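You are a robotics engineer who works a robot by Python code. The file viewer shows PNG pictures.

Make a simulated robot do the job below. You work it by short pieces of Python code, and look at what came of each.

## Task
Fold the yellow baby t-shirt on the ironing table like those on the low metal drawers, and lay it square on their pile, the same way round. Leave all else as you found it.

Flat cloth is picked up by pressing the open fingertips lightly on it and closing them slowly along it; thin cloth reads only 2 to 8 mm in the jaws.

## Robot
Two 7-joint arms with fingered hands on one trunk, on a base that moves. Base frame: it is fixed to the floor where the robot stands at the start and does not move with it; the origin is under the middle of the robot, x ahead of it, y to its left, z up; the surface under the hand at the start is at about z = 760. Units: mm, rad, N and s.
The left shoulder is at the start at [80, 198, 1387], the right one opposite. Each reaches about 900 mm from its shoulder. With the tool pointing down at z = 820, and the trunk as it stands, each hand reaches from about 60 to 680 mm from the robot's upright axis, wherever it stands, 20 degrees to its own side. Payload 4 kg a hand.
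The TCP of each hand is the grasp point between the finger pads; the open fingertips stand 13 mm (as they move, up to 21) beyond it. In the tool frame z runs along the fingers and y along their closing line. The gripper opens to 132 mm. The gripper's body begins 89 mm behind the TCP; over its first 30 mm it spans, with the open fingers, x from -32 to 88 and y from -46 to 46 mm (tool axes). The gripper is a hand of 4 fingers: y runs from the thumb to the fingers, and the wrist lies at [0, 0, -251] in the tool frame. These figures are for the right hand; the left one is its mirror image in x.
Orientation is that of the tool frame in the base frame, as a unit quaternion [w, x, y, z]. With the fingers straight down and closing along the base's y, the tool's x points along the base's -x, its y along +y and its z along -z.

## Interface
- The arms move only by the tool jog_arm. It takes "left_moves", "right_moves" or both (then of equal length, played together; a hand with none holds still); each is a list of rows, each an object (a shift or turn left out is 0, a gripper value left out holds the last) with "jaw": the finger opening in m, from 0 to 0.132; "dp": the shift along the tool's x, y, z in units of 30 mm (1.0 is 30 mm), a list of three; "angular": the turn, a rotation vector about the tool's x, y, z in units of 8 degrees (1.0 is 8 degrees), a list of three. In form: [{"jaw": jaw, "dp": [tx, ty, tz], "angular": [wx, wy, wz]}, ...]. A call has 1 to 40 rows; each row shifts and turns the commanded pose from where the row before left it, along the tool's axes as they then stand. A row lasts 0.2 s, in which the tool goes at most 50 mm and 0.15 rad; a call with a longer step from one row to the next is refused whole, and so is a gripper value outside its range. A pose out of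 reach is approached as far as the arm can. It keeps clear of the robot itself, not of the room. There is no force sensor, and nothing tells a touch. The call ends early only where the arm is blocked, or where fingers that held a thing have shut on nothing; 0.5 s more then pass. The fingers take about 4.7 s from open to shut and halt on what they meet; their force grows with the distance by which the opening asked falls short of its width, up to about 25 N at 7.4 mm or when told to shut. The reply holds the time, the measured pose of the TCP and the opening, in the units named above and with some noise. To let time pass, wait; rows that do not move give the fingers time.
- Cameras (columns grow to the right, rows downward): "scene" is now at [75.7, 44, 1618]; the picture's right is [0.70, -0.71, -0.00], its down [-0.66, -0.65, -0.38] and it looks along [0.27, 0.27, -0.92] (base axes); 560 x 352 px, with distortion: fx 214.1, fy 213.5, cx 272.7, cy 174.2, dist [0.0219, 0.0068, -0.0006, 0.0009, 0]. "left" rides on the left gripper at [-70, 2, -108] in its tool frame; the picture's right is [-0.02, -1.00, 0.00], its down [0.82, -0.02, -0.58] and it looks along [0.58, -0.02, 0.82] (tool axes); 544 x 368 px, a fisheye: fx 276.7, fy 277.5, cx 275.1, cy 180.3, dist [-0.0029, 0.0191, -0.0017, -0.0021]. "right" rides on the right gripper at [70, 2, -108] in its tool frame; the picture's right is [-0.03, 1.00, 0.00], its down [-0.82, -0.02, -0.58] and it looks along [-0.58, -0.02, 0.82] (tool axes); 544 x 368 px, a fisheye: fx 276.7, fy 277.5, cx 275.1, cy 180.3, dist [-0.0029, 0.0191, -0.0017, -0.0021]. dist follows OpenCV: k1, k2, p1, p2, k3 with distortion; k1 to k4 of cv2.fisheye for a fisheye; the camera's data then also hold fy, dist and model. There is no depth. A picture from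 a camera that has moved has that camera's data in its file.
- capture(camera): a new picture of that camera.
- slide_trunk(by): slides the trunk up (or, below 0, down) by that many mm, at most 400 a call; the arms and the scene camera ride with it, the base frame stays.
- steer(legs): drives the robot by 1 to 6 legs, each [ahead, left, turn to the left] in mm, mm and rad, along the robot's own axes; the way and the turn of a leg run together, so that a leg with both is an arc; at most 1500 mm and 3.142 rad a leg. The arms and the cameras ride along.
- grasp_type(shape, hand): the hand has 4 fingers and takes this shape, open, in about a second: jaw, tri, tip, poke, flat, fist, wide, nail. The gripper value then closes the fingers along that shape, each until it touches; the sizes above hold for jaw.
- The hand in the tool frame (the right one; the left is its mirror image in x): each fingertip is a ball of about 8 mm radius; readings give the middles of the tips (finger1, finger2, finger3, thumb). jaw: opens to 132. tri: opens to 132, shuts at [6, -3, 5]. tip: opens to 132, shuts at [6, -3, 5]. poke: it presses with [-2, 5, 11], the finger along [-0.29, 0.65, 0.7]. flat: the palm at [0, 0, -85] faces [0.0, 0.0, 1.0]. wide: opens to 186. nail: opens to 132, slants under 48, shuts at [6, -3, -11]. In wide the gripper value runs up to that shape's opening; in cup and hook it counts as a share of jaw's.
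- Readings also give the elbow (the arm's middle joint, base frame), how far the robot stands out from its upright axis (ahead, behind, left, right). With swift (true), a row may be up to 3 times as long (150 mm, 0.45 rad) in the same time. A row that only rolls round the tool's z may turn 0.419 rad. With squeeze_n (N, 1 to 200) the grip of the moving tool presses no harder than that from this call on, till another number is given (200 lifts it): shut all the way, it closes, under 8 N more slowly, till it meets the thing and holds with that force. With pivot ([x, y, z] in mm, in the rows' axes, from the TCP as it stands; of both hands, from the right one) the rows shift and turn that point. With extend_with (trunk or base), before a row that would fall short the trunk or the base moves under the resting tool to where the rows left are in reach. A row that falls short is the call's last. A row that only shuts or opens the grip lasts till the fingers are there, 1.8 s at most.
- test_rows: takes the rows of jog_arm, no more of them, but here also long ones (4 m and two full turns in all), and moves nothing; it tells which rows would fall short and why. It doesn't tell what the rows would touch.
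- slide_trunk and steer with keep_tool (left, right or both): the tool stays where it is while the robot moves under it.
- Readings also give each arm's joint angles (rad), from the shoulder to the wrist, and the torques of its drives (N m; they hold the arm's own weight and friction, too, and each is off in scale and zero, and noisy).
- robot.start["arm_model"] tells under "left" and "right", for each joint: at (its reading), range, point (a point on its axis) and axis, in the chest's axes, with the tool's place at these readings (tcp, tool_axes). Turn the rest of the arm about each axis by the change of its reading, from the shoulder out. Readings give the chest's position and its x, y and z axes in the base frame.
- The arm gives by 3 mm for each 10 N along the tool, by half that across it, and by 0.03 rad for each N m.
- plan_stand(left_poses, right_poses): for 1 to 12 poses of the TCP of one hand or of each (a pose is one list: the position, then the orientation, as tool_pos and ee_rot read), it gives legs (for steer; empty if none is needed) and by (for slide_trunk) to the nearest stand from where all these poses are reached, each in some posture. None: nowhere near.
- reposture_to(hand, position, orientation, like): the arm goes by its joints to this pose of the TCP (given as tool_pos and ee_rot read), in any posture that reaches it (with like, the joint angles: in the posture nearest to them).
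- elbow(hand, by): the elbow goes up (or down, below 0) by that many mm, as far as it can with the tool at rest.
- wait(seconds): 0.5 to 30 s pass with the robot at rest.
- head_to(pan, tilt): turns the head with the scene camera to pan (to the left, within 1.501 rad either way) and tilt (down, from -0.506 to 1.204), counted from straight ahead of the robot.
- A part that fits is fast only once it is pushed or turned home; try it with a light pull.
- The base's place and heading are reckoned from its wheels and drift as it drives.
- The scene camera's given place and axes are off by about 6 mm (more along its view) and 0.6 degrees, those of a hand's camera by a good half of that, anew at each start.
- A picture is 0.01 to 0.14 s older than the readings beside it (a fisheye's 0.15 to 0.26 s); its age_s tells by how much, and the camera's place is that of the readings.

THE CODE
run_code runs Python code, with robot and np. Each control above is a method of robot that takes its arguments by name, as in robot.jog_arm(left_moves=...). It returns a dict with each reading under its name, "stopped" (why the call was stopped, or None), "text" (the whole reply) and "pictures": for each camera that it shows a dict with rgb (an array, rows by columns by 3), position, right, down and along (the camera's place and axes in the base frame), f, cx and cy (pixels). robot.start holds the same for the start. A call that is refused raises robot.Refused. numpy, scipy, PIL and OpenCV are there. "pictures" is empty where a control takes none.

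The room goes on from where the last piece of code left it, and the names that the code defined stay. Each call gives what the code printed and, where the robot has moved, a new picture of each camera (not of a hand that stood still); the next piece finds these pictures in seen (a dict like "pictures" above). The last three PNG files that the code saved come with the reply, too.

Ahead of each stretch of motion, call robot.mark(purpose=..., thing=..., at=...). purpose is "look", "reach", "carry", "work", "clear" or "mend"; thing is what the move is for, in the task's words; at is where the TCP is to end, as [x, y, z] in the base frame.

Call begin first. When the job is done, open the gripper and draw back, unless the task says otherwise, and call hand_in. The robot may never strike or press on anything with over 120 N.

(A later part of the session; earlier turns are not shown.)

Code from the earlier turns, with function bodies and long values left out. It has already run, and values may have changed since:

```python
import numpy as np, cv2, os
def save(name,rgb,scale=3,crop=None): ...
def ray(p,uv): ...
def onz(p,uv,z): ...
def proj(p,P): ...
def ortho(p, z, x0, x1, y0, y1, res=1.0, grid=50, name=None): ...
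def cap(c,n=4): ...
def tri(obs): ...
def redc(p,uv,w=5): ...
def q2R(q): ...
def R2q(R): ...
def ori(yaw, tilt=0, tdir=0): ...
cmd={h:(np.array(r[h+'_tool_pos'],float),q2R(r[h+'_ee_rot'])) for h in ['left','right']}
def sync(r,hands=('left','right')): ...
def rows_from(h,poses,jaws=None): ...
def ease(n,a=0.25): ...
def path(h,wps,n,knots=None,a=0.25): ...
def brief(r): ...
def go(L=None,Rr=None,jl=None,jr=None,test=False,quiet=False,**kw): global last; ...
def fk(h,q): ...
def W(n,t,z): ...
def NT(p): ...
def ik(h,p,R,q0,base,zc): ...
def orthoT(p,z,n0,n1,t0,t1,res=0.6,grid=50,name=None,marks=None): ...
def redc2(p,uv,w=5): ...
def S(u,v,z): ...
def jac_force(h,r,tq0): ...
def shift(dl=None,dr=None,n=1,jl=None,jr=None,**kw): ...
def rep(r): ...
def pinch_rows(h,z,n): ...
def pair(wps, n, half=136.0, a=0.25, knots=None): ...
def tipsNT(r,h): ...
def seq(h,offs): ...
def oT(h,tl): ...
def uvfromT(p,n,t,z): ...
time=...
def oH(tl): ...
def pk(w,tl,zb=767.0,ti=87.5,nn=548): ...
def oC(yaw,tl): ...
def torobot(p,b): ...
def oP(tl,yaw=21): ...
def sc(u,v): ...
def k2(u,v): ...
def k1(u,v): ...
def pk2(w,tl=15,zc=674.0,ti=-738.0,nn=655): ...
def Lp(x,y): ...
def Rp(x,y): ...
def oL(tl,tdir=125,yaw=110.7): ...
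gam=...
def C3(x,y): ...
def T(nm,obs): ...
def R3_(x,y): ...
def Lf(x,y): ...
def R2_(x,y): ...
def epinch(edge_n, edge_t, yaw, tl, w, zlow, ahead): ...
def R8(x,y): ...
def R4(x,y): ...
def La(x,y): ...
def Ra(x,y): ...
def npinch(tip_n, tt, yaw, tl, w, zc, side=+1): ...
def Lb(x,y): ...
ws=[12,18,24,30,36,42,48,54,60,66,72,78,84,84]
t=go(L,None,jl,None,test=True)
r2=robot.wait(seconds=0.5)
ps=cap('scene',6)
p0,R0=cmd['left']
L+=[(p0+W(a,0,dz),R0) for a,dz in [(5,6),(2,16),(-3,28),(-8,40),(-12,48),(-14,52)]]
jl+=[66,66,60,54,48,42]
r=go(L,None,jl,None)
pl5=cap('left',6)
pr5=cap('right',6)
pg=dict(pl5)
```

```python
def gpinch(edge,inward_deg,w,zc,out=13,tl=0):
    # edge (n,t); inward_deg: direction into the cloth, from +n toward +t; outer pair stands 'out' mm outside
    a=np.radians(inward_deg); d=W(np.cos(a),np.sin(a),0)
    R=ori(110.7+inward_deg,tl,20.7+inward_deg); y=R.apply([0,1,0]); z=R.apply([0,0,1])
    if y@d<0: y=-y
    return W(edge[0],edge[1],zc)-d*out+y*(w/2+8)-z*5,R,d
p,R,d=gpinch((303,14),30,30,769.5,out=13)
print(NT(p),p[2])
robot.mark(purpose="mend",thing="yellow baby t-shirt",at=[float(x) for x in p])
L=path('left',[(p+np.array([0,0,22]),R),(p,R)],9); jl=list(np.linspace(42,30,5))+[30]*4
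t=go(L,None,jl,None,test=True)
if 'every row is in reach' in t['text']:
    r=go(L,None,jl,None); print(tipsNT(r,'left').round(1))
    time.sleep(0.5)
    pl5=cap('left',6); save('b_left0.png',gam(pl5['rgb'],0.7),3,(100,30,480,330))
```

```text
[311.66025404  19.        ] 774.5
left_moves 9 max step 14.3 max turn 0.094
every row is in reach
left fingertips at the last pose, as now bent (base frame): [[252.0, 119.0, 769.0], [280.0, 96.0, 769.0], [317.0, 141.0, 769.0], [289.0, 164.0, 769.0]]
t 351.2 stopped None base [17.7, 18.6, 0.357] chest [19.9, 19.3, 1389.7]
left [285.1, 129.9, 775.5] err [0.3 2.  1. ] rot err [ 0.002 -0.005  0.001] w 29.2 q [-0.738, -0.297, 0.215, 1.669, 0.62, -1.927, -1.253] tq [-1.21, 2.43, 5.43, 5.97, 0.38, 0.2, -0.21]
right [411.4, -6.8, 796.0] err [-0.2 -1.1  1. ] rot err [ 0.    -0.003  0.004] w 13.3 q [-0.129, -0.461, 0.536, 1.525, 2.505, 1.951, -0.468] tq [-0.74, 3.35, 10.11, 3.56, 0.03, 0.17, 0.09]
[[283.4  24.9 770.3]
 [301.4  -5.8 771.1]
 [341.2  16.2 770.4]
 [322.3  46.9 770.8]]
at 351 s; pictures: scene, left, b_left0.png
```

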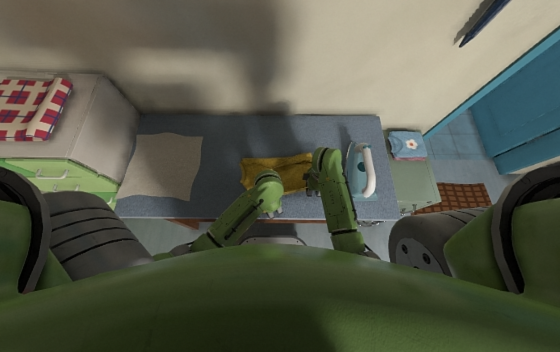

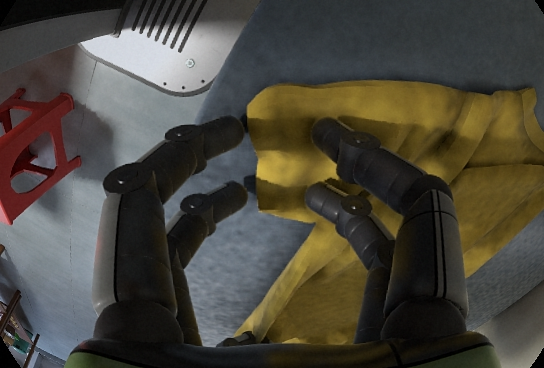

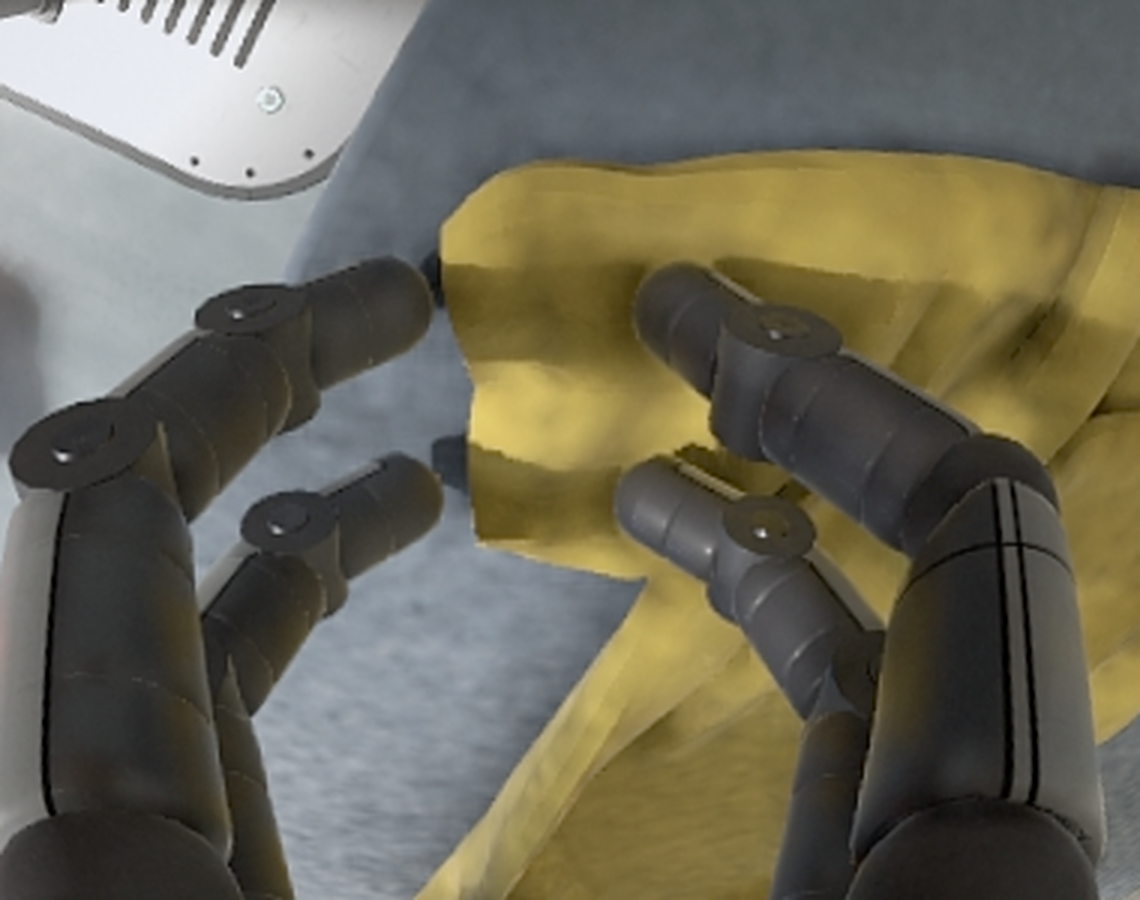

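```python
p0,R0=cmd['left']
jl=[25,20,15,10,5,0,0]
L=[(p0+d*a+np.array([0,0,-0.7]),R0) for a in [1,2,4,5,6,7,7]]
cmd0=dict(cmd); cmd['left']=L[-1]
L2=path('left',[(L[-1][0]+d*14+np.array([0,0,42]),ori(133,0,0))],6)
cmd.update(cmd0)
r=go(L+L2,None,jl+[0]*6,None)
time.sleep(0.5)
pl5=cap('left',6); ps=cap('scene',10)
save('b_left.png',gam(pl5['rgb'],0.7),2)
pg=dict(ps); pg['rgb']=gam(ps['rgb'],0.8)
_=orthoT(pg,767,280,620,-220,200,res=0.4,grid=20,name='b_os.png')
```

```text
t 354.2 stopped None base [17.7, 18.6, 0.357] chest [20.3, 19.3, 1386.0]
left [298.6, 146.1, 815.2] err [ 0.5  1.9 -0.6] rot err [-0.002 -0.004  0.001] w 12.9 q [-0.663, -0.318, 0.288, 1.749, 0.731, -2.124, -1.353] tq [-0.18, 3.83, 7.16, 6.86, 0.23, -0.17, -0.22]
right [411.5, -6.7, 795.9] err [-0.1 -1.   0.9] rot err [-0.    -0.     0.004] w 13.3 q [-0.129, -0.466, 0.545, 1.532, 2.498, 1.965, -0.475] tq [-1.23, 3.4, 10.24, 3.42, -0.02, 0.19, 0.1]
at 354 s; pictures: scene, left, b_left.png, b_os.png
```

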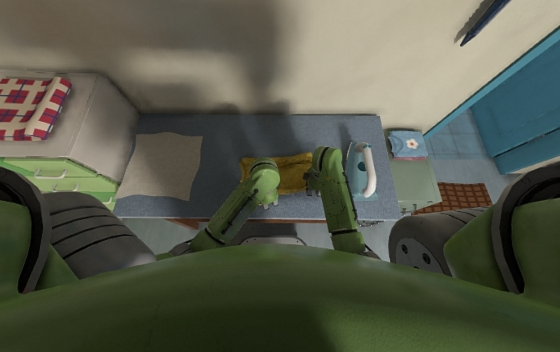

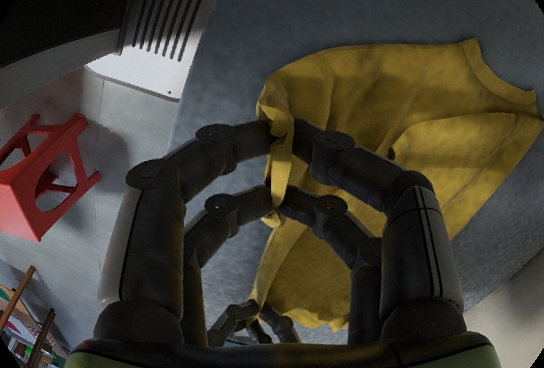

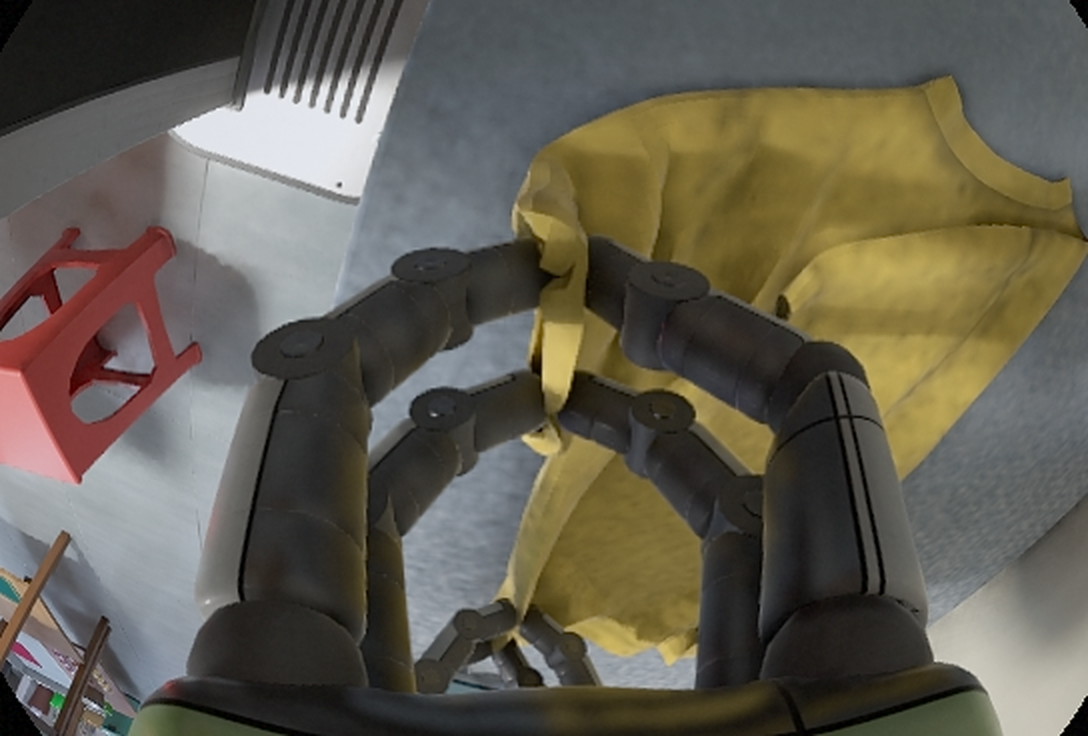

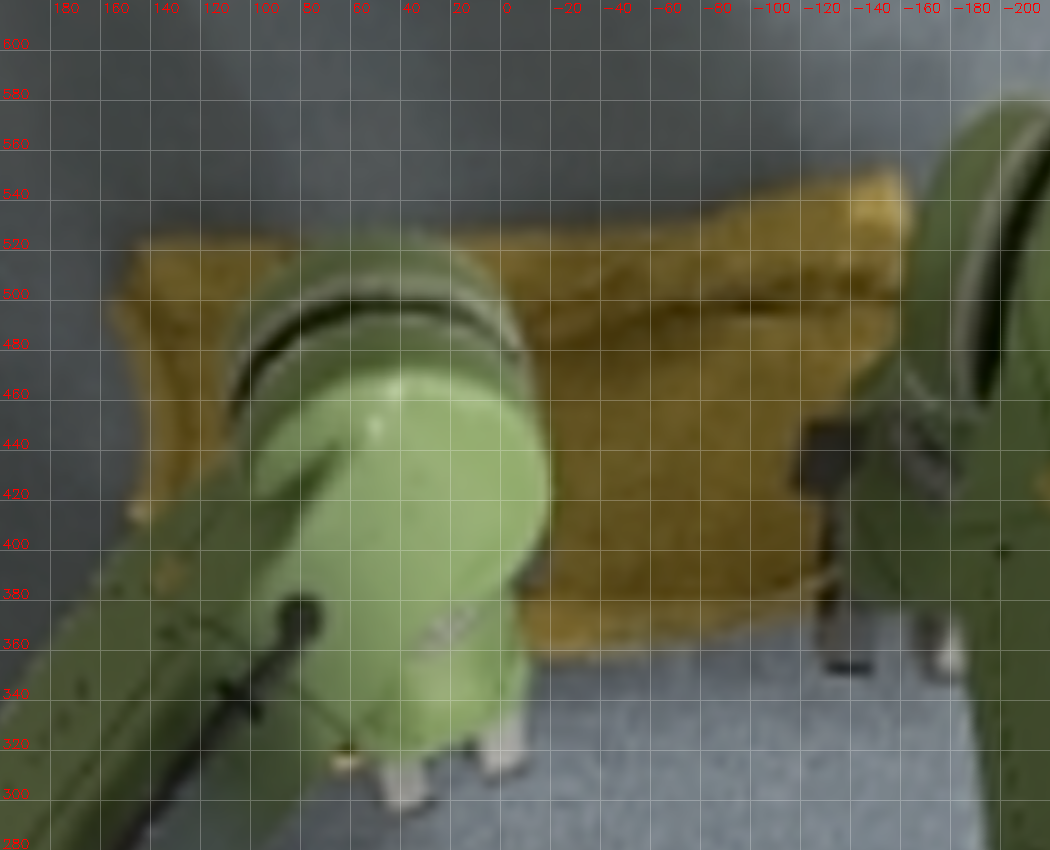

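```python
for nm,uv in [('near tip',(475,37.5)),('far tip',(535,90)),('far fold',(510,160)),('far fold2',(455,238))]:
    print(nm,NT(onz(pl5,uv,765)).round(0))
robot.mark(purpose="work",thing="yellow baby t-shirt",at=[float(x) for x in W(478,25,784)])
kn=[0,1,2,3,4]
L=path('left',[(W(368,30,842),ori(121,0,0)),(W(415,29,846),ori(106,0,0)),(W(455,27,820),ori(92,0,0)),(W(478,25,786),ori(82,0,0))],20,kn)
Rr=path('right',[(W(394,-151,801),ori(109,0,0)),(W(408,-151,803),ori(110,0,0)),(W(423,-151,796),ori(111,0,0)),(W(434,-151,783),ori(112,0,0))],20,kn)
t=go(L,Rr,[0]*20,[0]*20,test=True)
if 'every row is in reach' in t['text']:
    r=go(L,Rr,[0]*20,[0]*20)
    time.sleep(0.5)
    pl5=cap('left',6); pr5=cap('right',6); ps=cap('scene',10)
    save('b_left.png',gam(pl5['rgb'],0.7),2); save('b_right.png',gam(pr5['rgb'],0.9),2)
    pg=dict(ps); pg['rgb']=gam(ps['rgb'],0.8)
    _=orthoT(pg,767,300,620,-220,200,res=0.4,grid=20,name='b_os.png')
```

```text
near tip [[419. 145.]]
far tip [[498. 153.]]
far fold [[525.  94.]]
far fold2 [[542.   1.]]
left_moves 20 max step 13.4 max turn 0.067
right_moves 20 max step 4.6 max turn 0.004
every row is in reach
left fingertips at the last pose, as now bent (base frame): [[435.0, 214.0, 785.0], [428.0, 178.0, 784.0], [443.0, 176.0, 784.0], [450.0, 213.0, 783.0]]
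right fingertips at the last pose, as now bent (base frame): [[460.0, -7.0, 783.0], [446.0, 26.0, 782.0], [459.0, 31.0, 782.0], [473.0, -2.0, 782.0]]
t 358.5 stopped None base [17.7, 18.6, 0.357] chest [21.4, 19.5, 1386.0]
left [438.3, 194.6, 785.0] err [-0.   2.3 -1. ] rot err [0.003 0.003 0.008] w 12.9 q [-0.45, 0.169, 0.106, 1.311, 0.625, -1.934, -2.553] tq [-0.87, 9.71, 9.02, 7.44, 0.02, 0.01, -0.23]
right [459.9, 11.5, 784.1] err [ 0.5 -0.7  1.1] rot err [ 0.001  0.002 -0.004] w 13.3 q [-0.108, -0.283, 0.506, 1.36, 2.52, 1.927, -0.538] tq [-0.44, 5.49, 11.02, 3.25, 0.02, 0.18, 0.02]
at 360 s; pictures: scene, right, left, b_left.png, b_right.png, b_os.png
```

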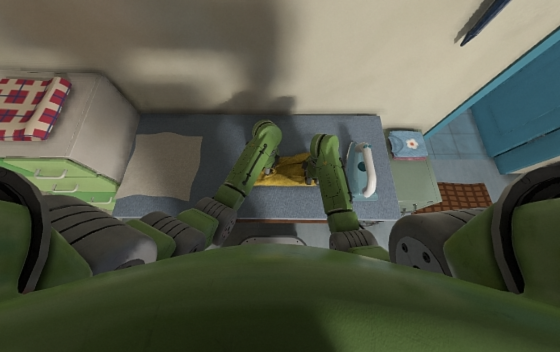

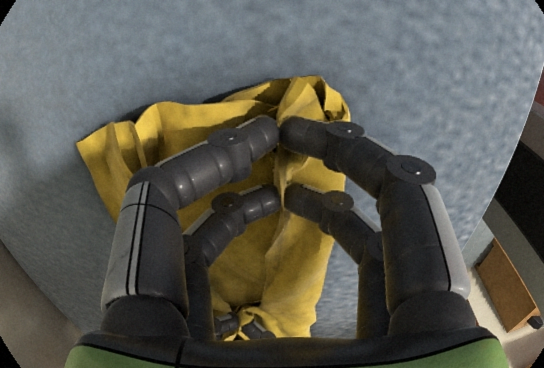

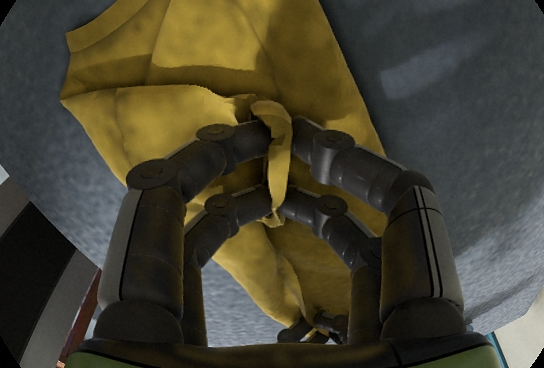

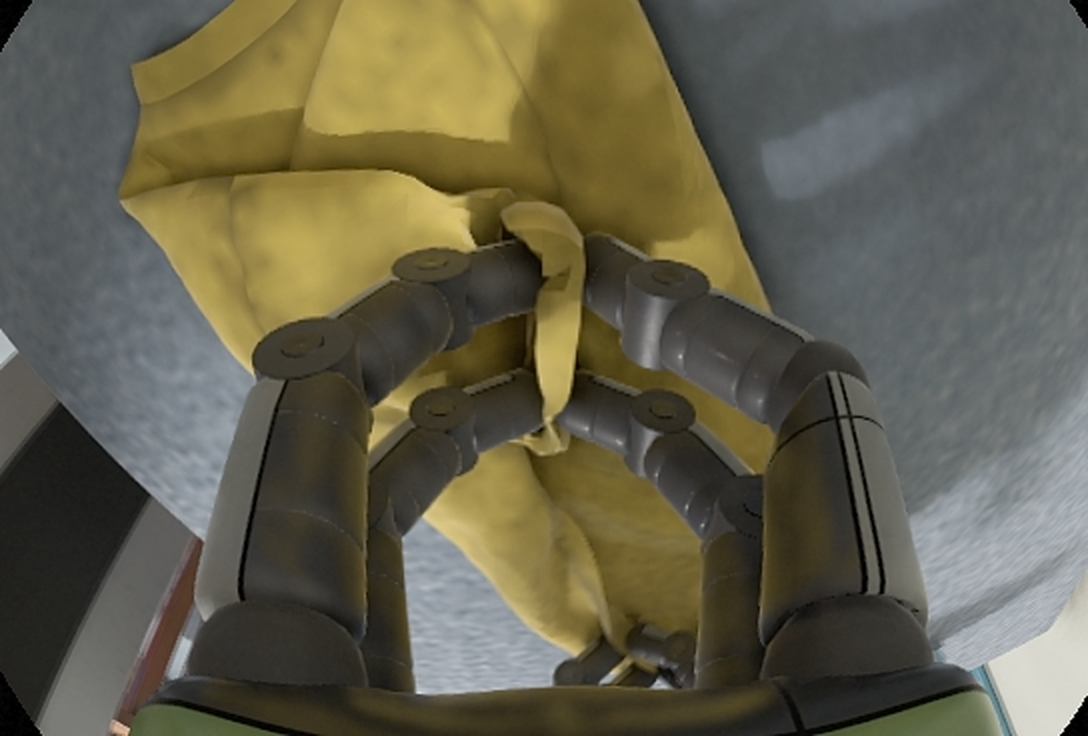

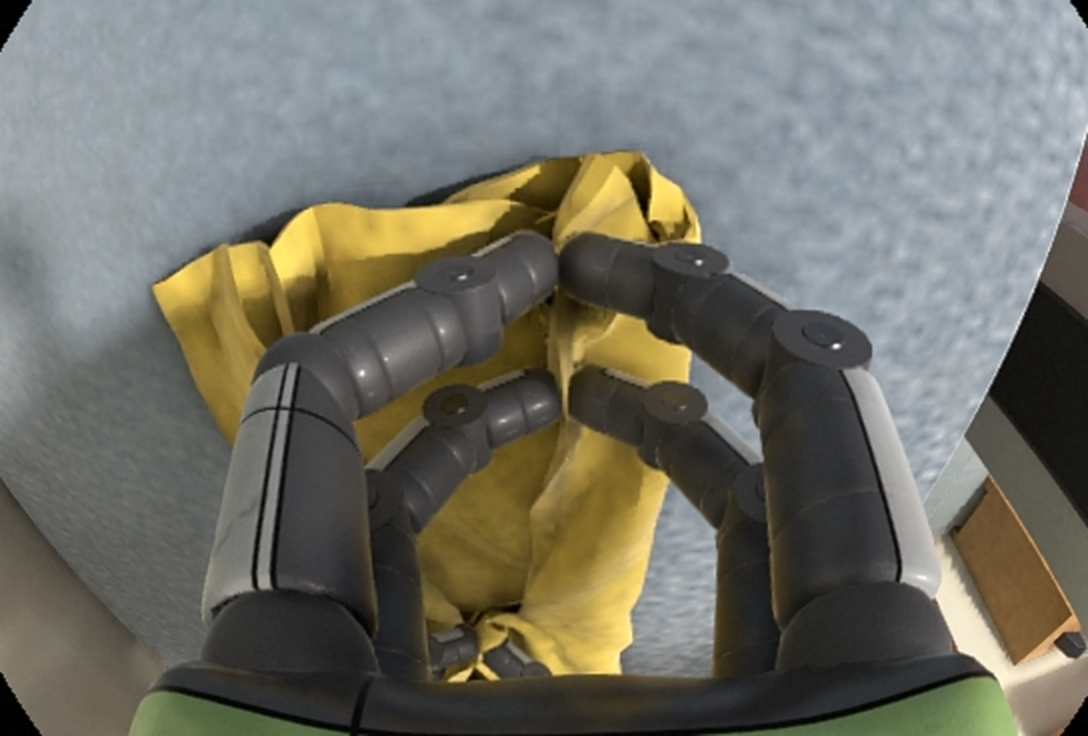

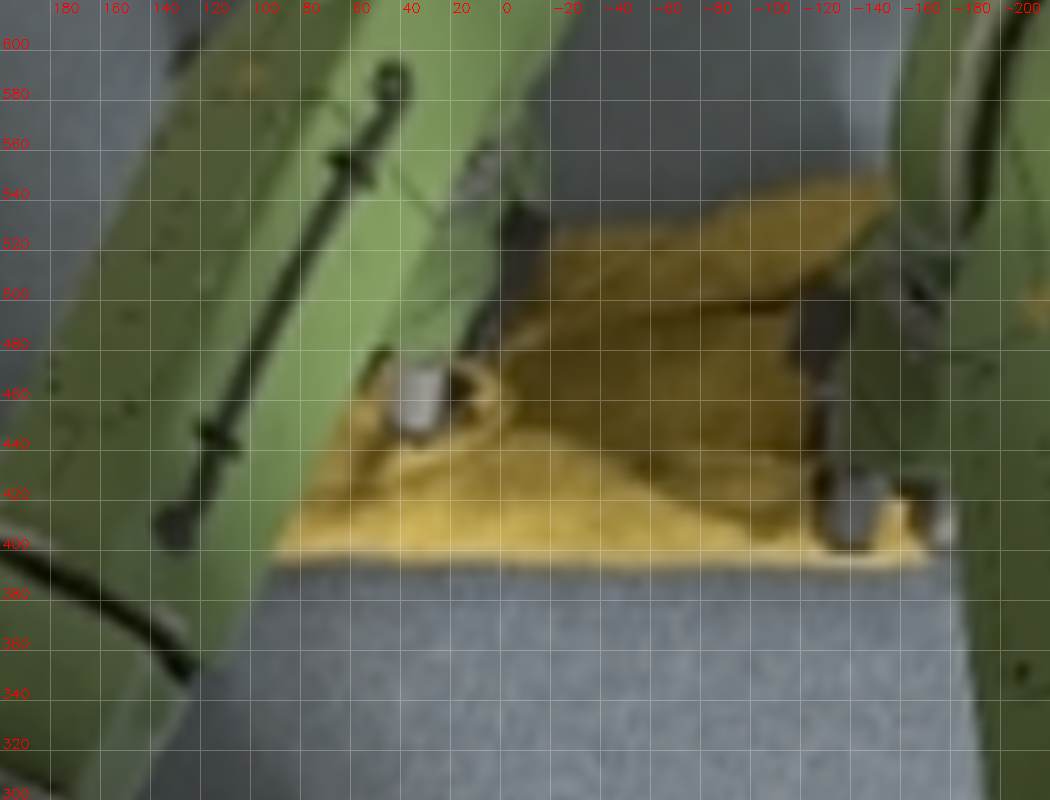

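```python
pg=dict(pl5); pg['rgb']=gam(pl5['rgb'],0.7)
_=orthoT(pg,768,360,590,-220,180,res=0.35,grid=20,name='b_ol.png')
pg=dict(pr5); pg['rgb']=gam(pr5['rgb'],0.9)
_=orthoT(pg,768,360,590,-220,180,res=0.35,grid=20,name='b_or.png')
```

```text
at 360 s; pictures: b_ol.png, b_or.png
```

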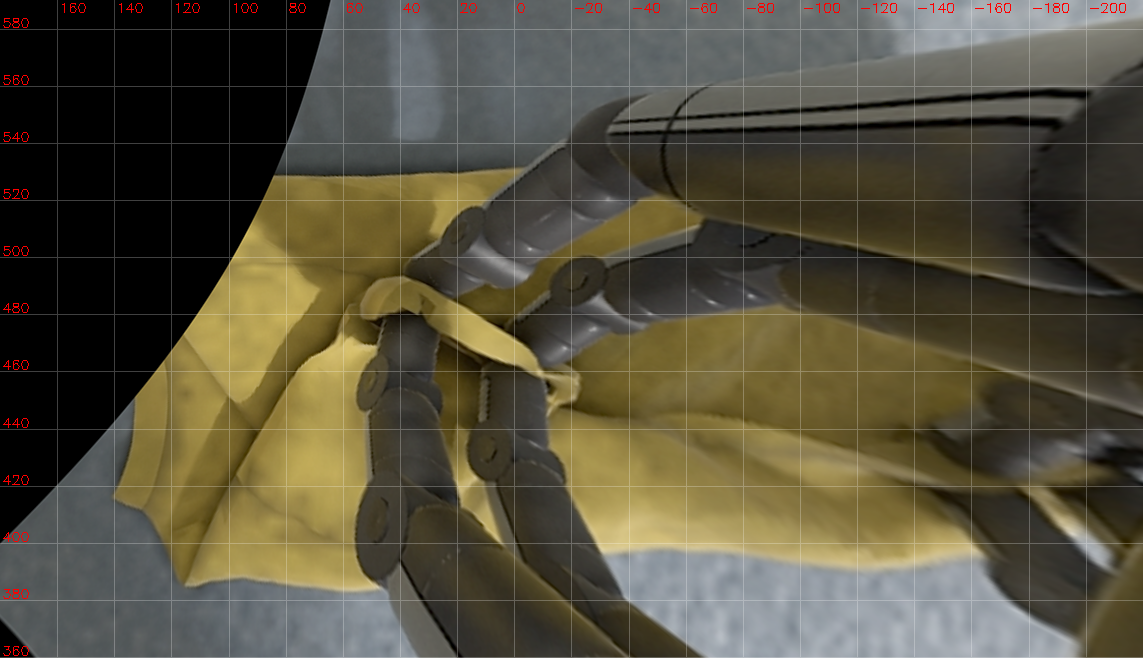

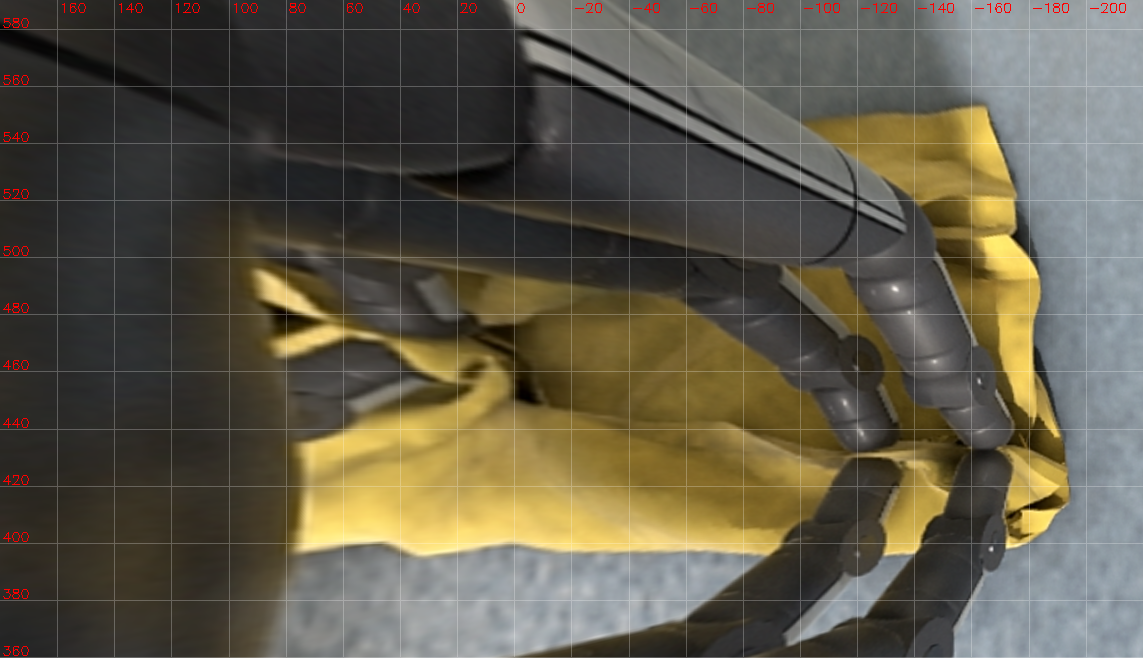

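```python
robot.mark(purpose="clear",thing="yellow baby t-shirt",at=[float(x) for x in W(505,-140,880)])
pl0,Rl0=cmd['left']; pr0,Rr0=cmd['right']
dl=W(0.87,-0.48,0)
L=[(pl0+dl*a+np.array([0,0,dz]),Rl0) for a,dz in [(0,0),(0,-1),(1,-2),(4,-2),(9,-2),(15,-2),(22,-2),(29,-1),(35,4),(38,16)]]
Rr=[(pr0+W(a,0,dz),Rr0) for a,dz in [(4,0),(8,-1),(12,-2),(16,-2),(21,-2),(27,-2),(33,-2),(39,-1),(44,4),(47,16)]]
jl=[0,0,0,13,18,22,22,22,22,22]; jr=list(jl)
cmd0=dict(cmd); cmd['left']=L[-1]; cmd['right']=Rr[-1]
L2=path('left',[(W(505,20,840),ori(90,0,0)),(W(475,110,885),oL(5,112))],14,a=0.2)
R2=path('right',[(W(490,-151,835),ori(111,0,0)),(W(505,-140,875),ori(111,0,0))],14,a=0.2)
cmd.update(cmd0)
jl+=list(np.linspace(24,70,14)); jr+=list(np.linspace(24,50,14))
t=go(L+L2,Rr+R2,jl,jr,test=True)
if 'every row is in reach' in t['text']:
    r=go(L+L2,Rr+R2,jl,jr)
    time.sleep(0.5)
    pl5=cap('left',8); pr5=cap('right',8); ps=cap('scene',10)
    save('b_right.png',gam(pr5['rgb'],0.9),3,(100,0,480,330))
    pg=dict(pl5); pg['rgb']=gam(pl5['rgb'],0.7)
    _=orthoT(pg,768,360,590,-220,180,res=0.35,grid=20,name='b_ol.png')
    pg=dict(pr5); pg['rgb']=gam(pr5['rgb'],0.9)
    _=orthoT(pg,768,360,590,-220,180,res=0.35,grid=20,name='b_or.png')
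```

```text
left_moves 24 max step 14.2 max turn 0.044
right_moves 24 max step 12.4 max turn 0.003
every row is in reach
left fingertips at the last pose, as now bent (base frame): [[393.0, 288.0, 882.0], [404.0, 253.0, 884.0], [418.0, 259.0, 884.0], [407.0, 294.0, 880.0]]
right fingertips at the last pose, as now bent (base frame): [[523.0, 29.0, 875.0], [509.0, 62.0, 874.0], [522.0, 67.0, 874.0], [536.0, 34.0, 874.0]]
t 365.0 stopped None base [17.7, 18.6, 0.357] chest [21.6, 20.1, 1386.1]
left [406.0, 273.1, 884.4] err [ 0.5  2.3 -0.6] rot err [ 0.001 -0.002  0.007] w 68.8 q [-0.197, -0.086, 0.421, 1.562, 0.991, -2.391, -2.004] tq [-1.07, 7.9, 9.42, 6.98, 0.21, -0.07, -0.19]
right [521.9, 47.8, 875.6] err [0.  0.3 0.6] rot err [-0.007  0.     0.006] w 49.6 q [-0.124, -0.127, 0.674, 1.25, 2.323, 2.255, -0.703] tq [-0.68, 8.48, 13.31, 3.53, 0.03, 0.2, 0.05]
at 365 s; pictures: scene, right, left, b_right.png, b_ol.png, b_or.png
```

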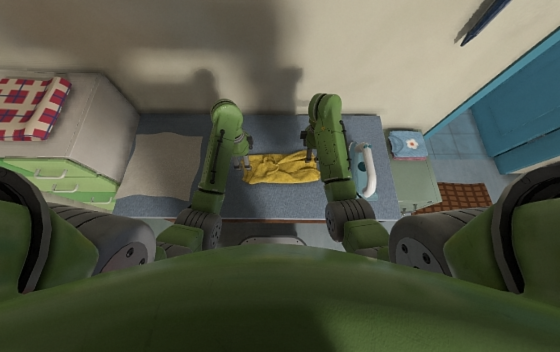

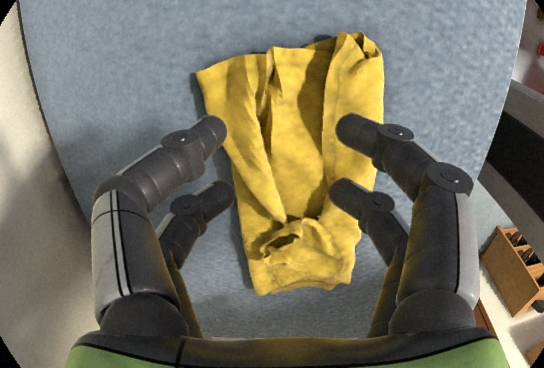

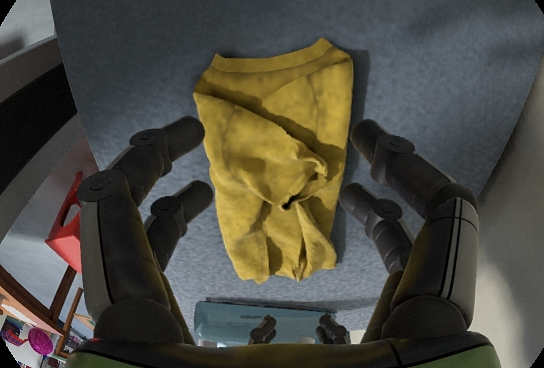

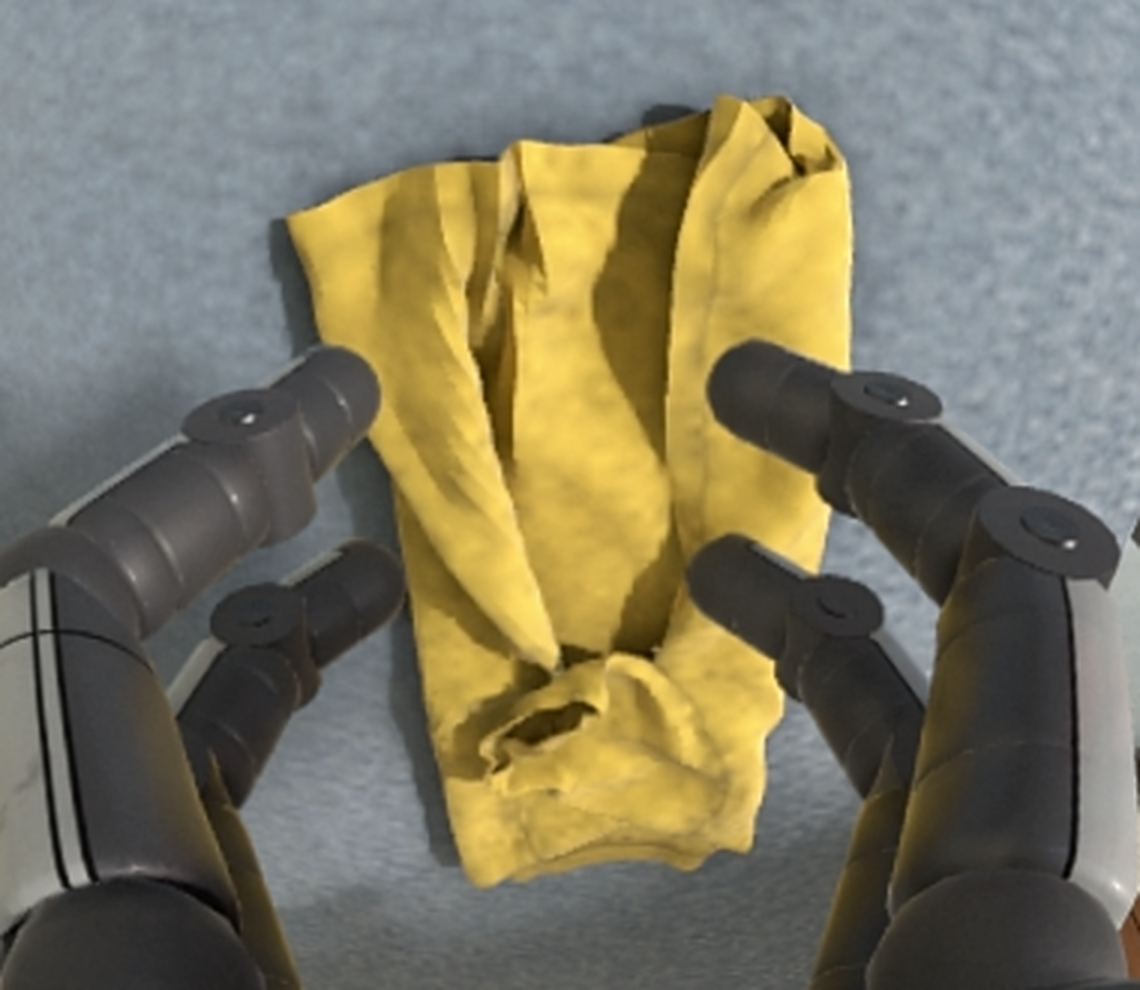

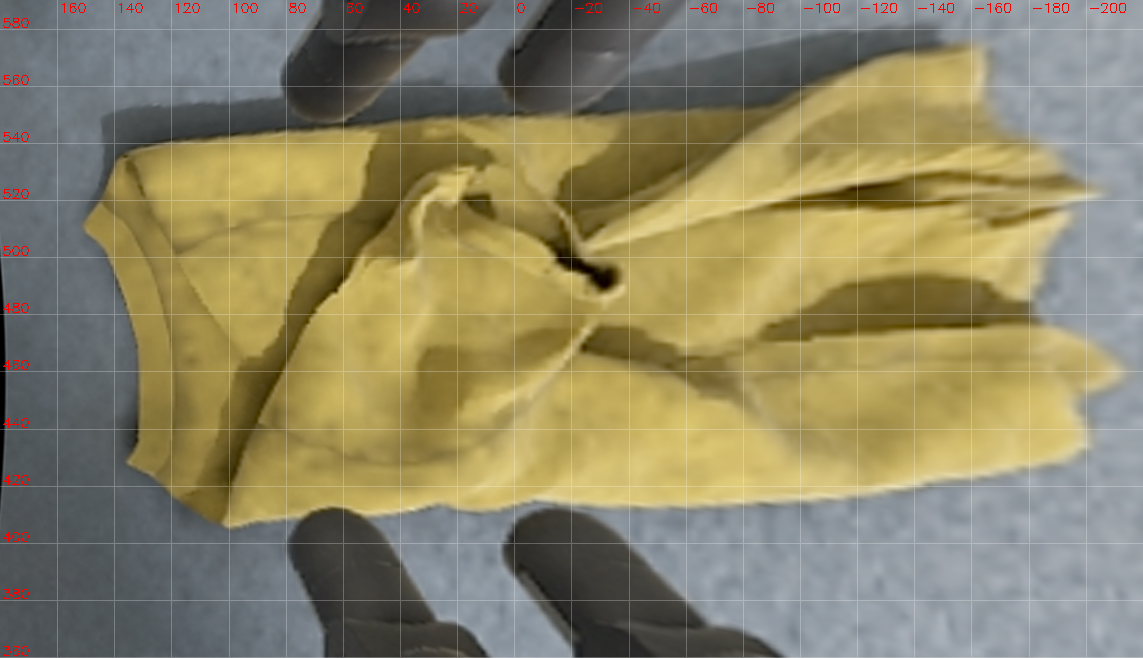

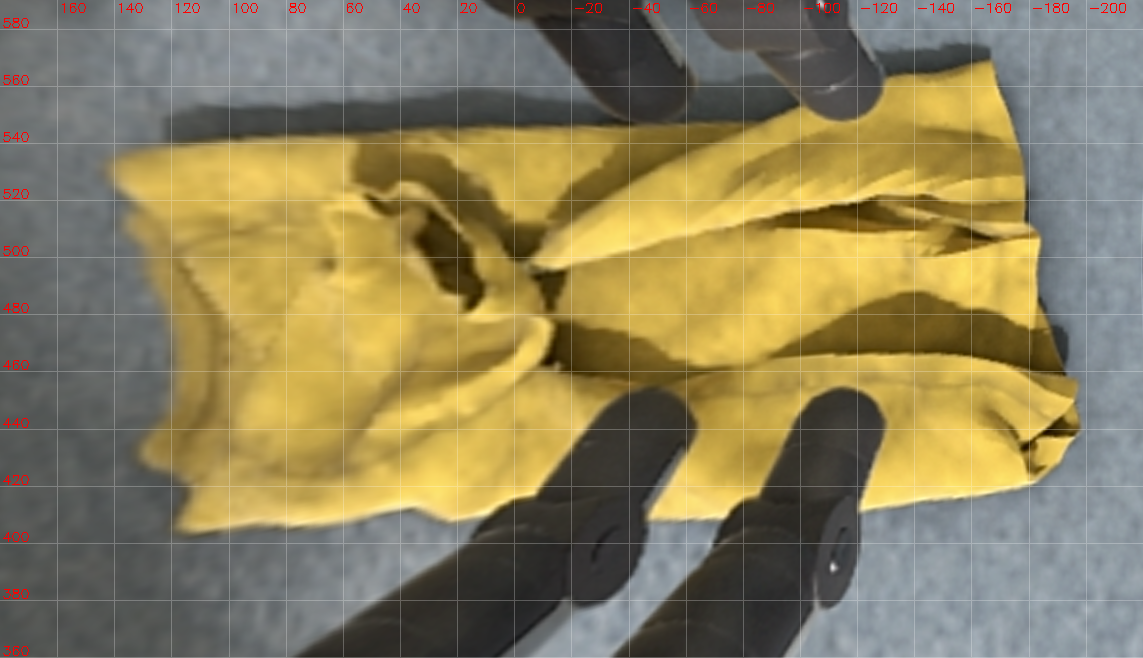

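```python
def spread(pin,deg,w,zpin,dz,yaw0=110.7):
    # pair 'pin' (n,t) stays with its middle at zpin; the other pair stands w+16 along deg (from +n toward +t), dz higher
    a=np.radians(deg); d=W(np.cos(a),np.sin(a),0)
    tl=-np.degrees(np.arcsin(np.clip(dz/(w+16),-0.2,0.2)))
    R=ori(yaw0+deg,tl,20.7+deg); y=R.apply([0,1,0]); z=R.apply([0,0,1])
    if y@d<0: y=-y
    return W(pin[0],pin[1],zpin)+y*(w/2+8)-z*5,R
gl=spread((436,44),-25,12,773.5,2.5)
gr=npinch(582,-138,119,0,22,770)
robot.mark(purpose="work",thing="yellow baby t-shirt",at=[float(x) for x in gr[0]])
L=path('left',[(gl[0]+np.array([0,0,35]),gl[1]),gl],14); Rr=path('right',[(gr[0]+np.array([0,0,35]),gr[1]),gr],14)
jl=list(np.linspace(64,12,11))+[12]*3; jr=list(np.linspace(50,22,8))+[22]*6
t=go(L,Rr,jl,jr,test=True)
if 'every row is in reach' in t['text']:
    r=go(L,Rr,jl,jr)
    print(tipsNT(r,'left').round(1)); print(tipsNT(r,'right').round(1))
    time.sleep(0.5)
    pl6=cap('left',6); pr6=cap('right',6)
    save('b_left.png',gam(pl6['rgb'],0.7),3,(100,30,480,330))
    save('b_right.png',gam(pr6['rgb'],0.9),3,(100,0,480,345))
```

```text
left_moves 14 max step 14.3 max turn 0.052
right_moves 14 max step 13.1 max turn 0.018
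every row is in reach
left fingertips at the last pose, as now bent (base frame): [[366.0, 217.0, 771.0], [362.0, 181.0, 771.0], [447.0, 175.0, 778.0], [450.0, 212.0, 778.0]]
right fingertips at the last pose, as now bent (base frame): [[556.0, 36.0, 771.0], [539.0, 67.0, 770.0], [596.0, 99.0, 771.0], [614.0, 68.0, 771.0]]
t 368.3 stopped None base [17.7, 18.6, 0.357] chest [21.2, 19.6, 1386.2]
left [407.1, 196.4, 780.4] err [1.3 2.1 0.7] rot err [ 0.    -0.004  0.004] w 11.8 q [-0.454, -0.031, 0.166, 1.473, 0.572, -1.827, -2.541] tq [-0.41, 6.32, 7.02, 6.22, -0.02, -0.08, -0.26]
right [576.7, 67.5, 776.7] err [0.1 0.1 1.7] rot err [-0.002  0.001  0.001] w 21.8 q [-0.105, 0.251, 0.309, 0.892, 2.599, 1.751, -0.583] tq [-0.85, 12.49, 12.04, 2.93, 0.02, 0.11, 0.05]
[[447.5  60.8 774.3]
 [432.6  28.6 774.1]
 [455.6  17.9 775.9]
 [471.3  50.3 777.1]]
[[ 547.2 -161.2  772.6]
 [ 543.  -125.2  772.1]
 [ 579.4 -120.4  771.4]
 [ 584.7 -156.   770.4]]
at 368 s; pictures: scene, right, left, b_left.png, b_right.png
```

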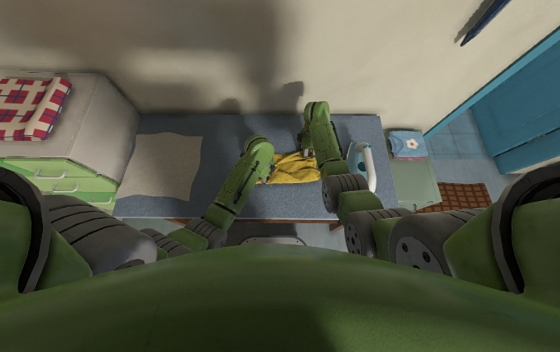

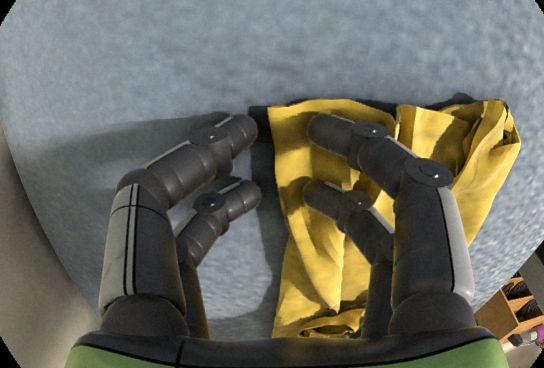

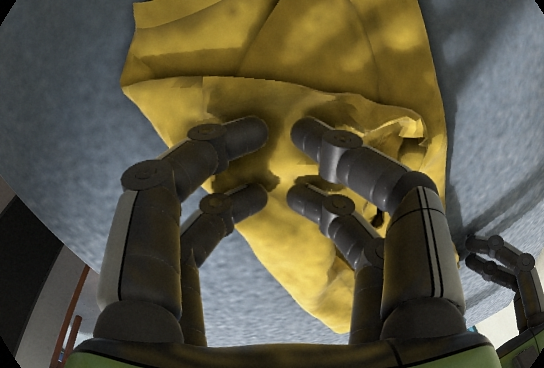

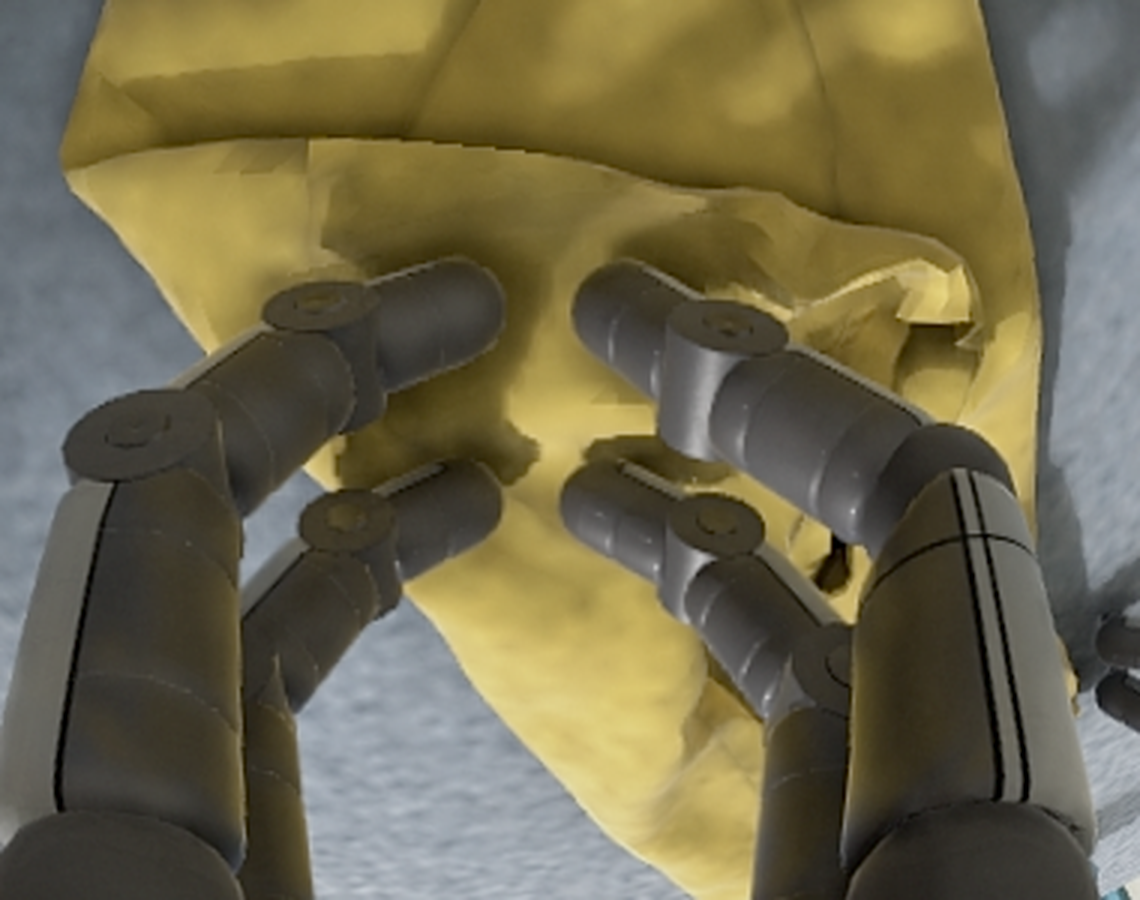

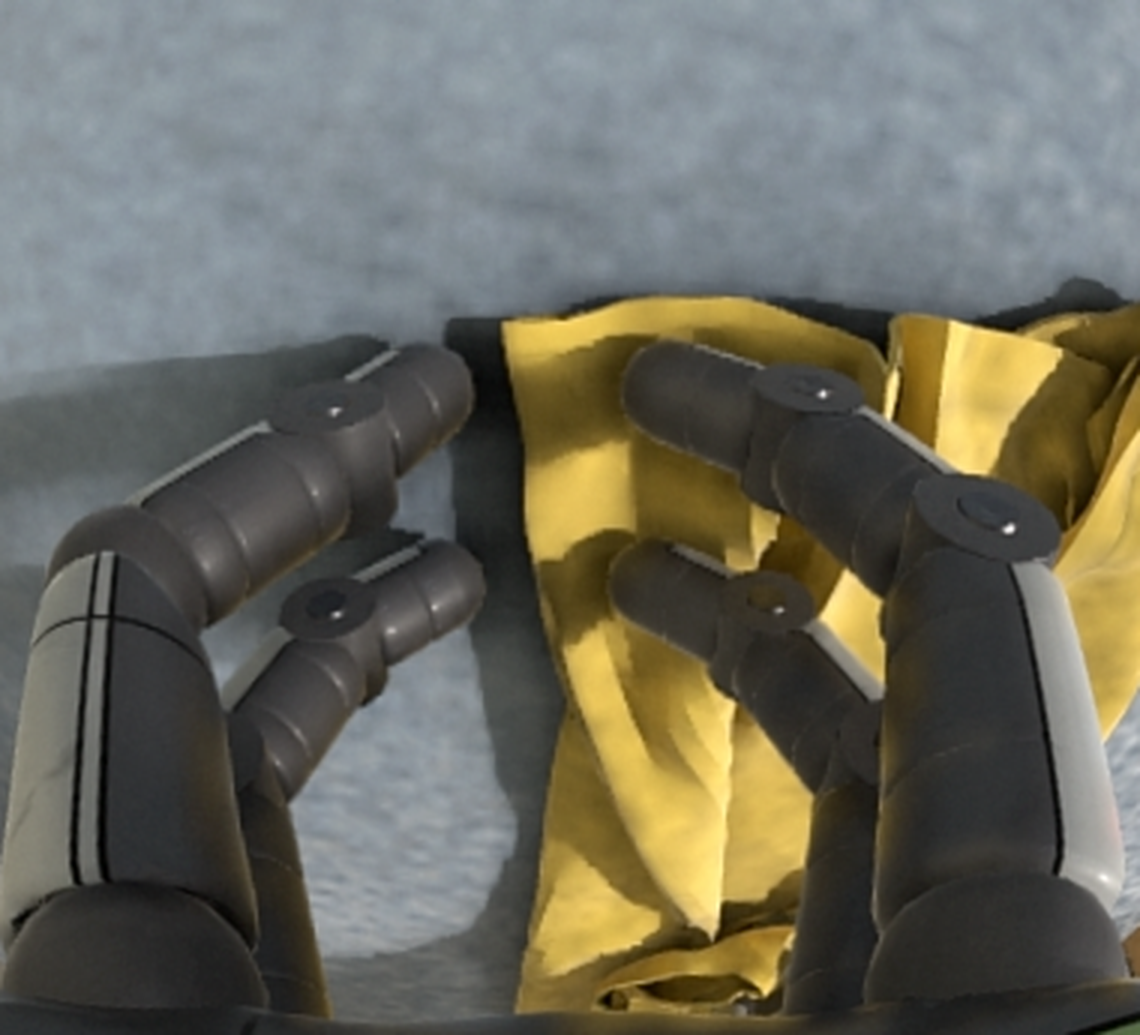

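```python
ws=[17,22,27,32,37,42,47,52,57,62,67,72,77]
L=[spread((436,44),-25,w,773.5,2.5 if w<60 else 4) for w in ws]; jl=list(ws)
pe,Re=L[-1]
L+=[(pe+np.array([0,0,dz]),Re) for dz in [0,5,14,26,40]]; jl+=[77]*5
pr0,Rr0=cmd['right']; dn=W(-0.99,-0.14,0)
Rr=[(pr0+dn*a+np.array([0,0,dz]),Rr0) for a,dz in [(0,1),(2,1.2),(4,1.2),(6,1.2),(8,1.2),(9,1.2),(9,1.2)]]; jr=[22,17,12,7,2,0,0]
Rr+=[Rr[-1]]*6; jr+=[0]*6
pe=Rr[-1][0]
Rr+=[(pe+W(-a,0,dz),Rr0) for a,dz in [(0,3),(1,9),(2,17),(4,25),(5,30)]]; jr+=[0]*5
t=go(L,Rr,jl,jr,test=True)
if 'every row is in reach' in t['text']:
    r=go(L,Rr,jl,jr)
    time.sleep(0.5)
    pl6=cap('left',6); pr6=cap('right',6)
    save('b_left.png',gam(pl6['rgb'],0.7),3,(100,30,480,330))
    save('b_right.png',gam(pr6['rgb'],0.9),3,(100,0,480,345))
```

```text
left_moves 18 max step 14.0 max turn 0.017
right_moves 18 max step 8.2 max turn 0.0
every row is in reach
left fingertips at the last pose, as now bent (base frame): [[428.0, 213.0, 815.0], [425.0, 177.0, 815.0], [450.0, 175.0, 816.0], [454.0, 212.0, 816.0]]
right fingertips at the last pose, as now bent (base frame): [[556.0, 36.0, 802.0], [539.0, 68.0, 802.0], [572.0, 86.0, 802.0], [589.0, 55.0, 801.0]]
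t 372.4 stopped None base [17.7, 18.6, 0.357] chest [21.9, 19.8, 1386.0]
left [438.8, 194.5, 820.2] err [ 0.4  2.7 -0.3] rot err [-0.003 -0.001  0.003] w 76.2 q [-0.45, 0.066, 0.234, 1.4, 0.679, -2.032, -2.442] tq [-0.4, 9.82, 8.93, 6.96, 0.13, -0.07, -0.25]
right [564.0, 60.8, 806.9] err [-0.  -0.5  0.7] rot err [-0.004  0.    -0.   ] w 0.0 q [-0.105, 0.127, 0.426, 1.018, 2.522, 1.909, -0.66] tq [-0.58, 12.27, 12.96, 3.32, -0.01, 0.17, 0.07]
at 372 s; pictures: scene, right, left, b_left.png, b_right.png
```

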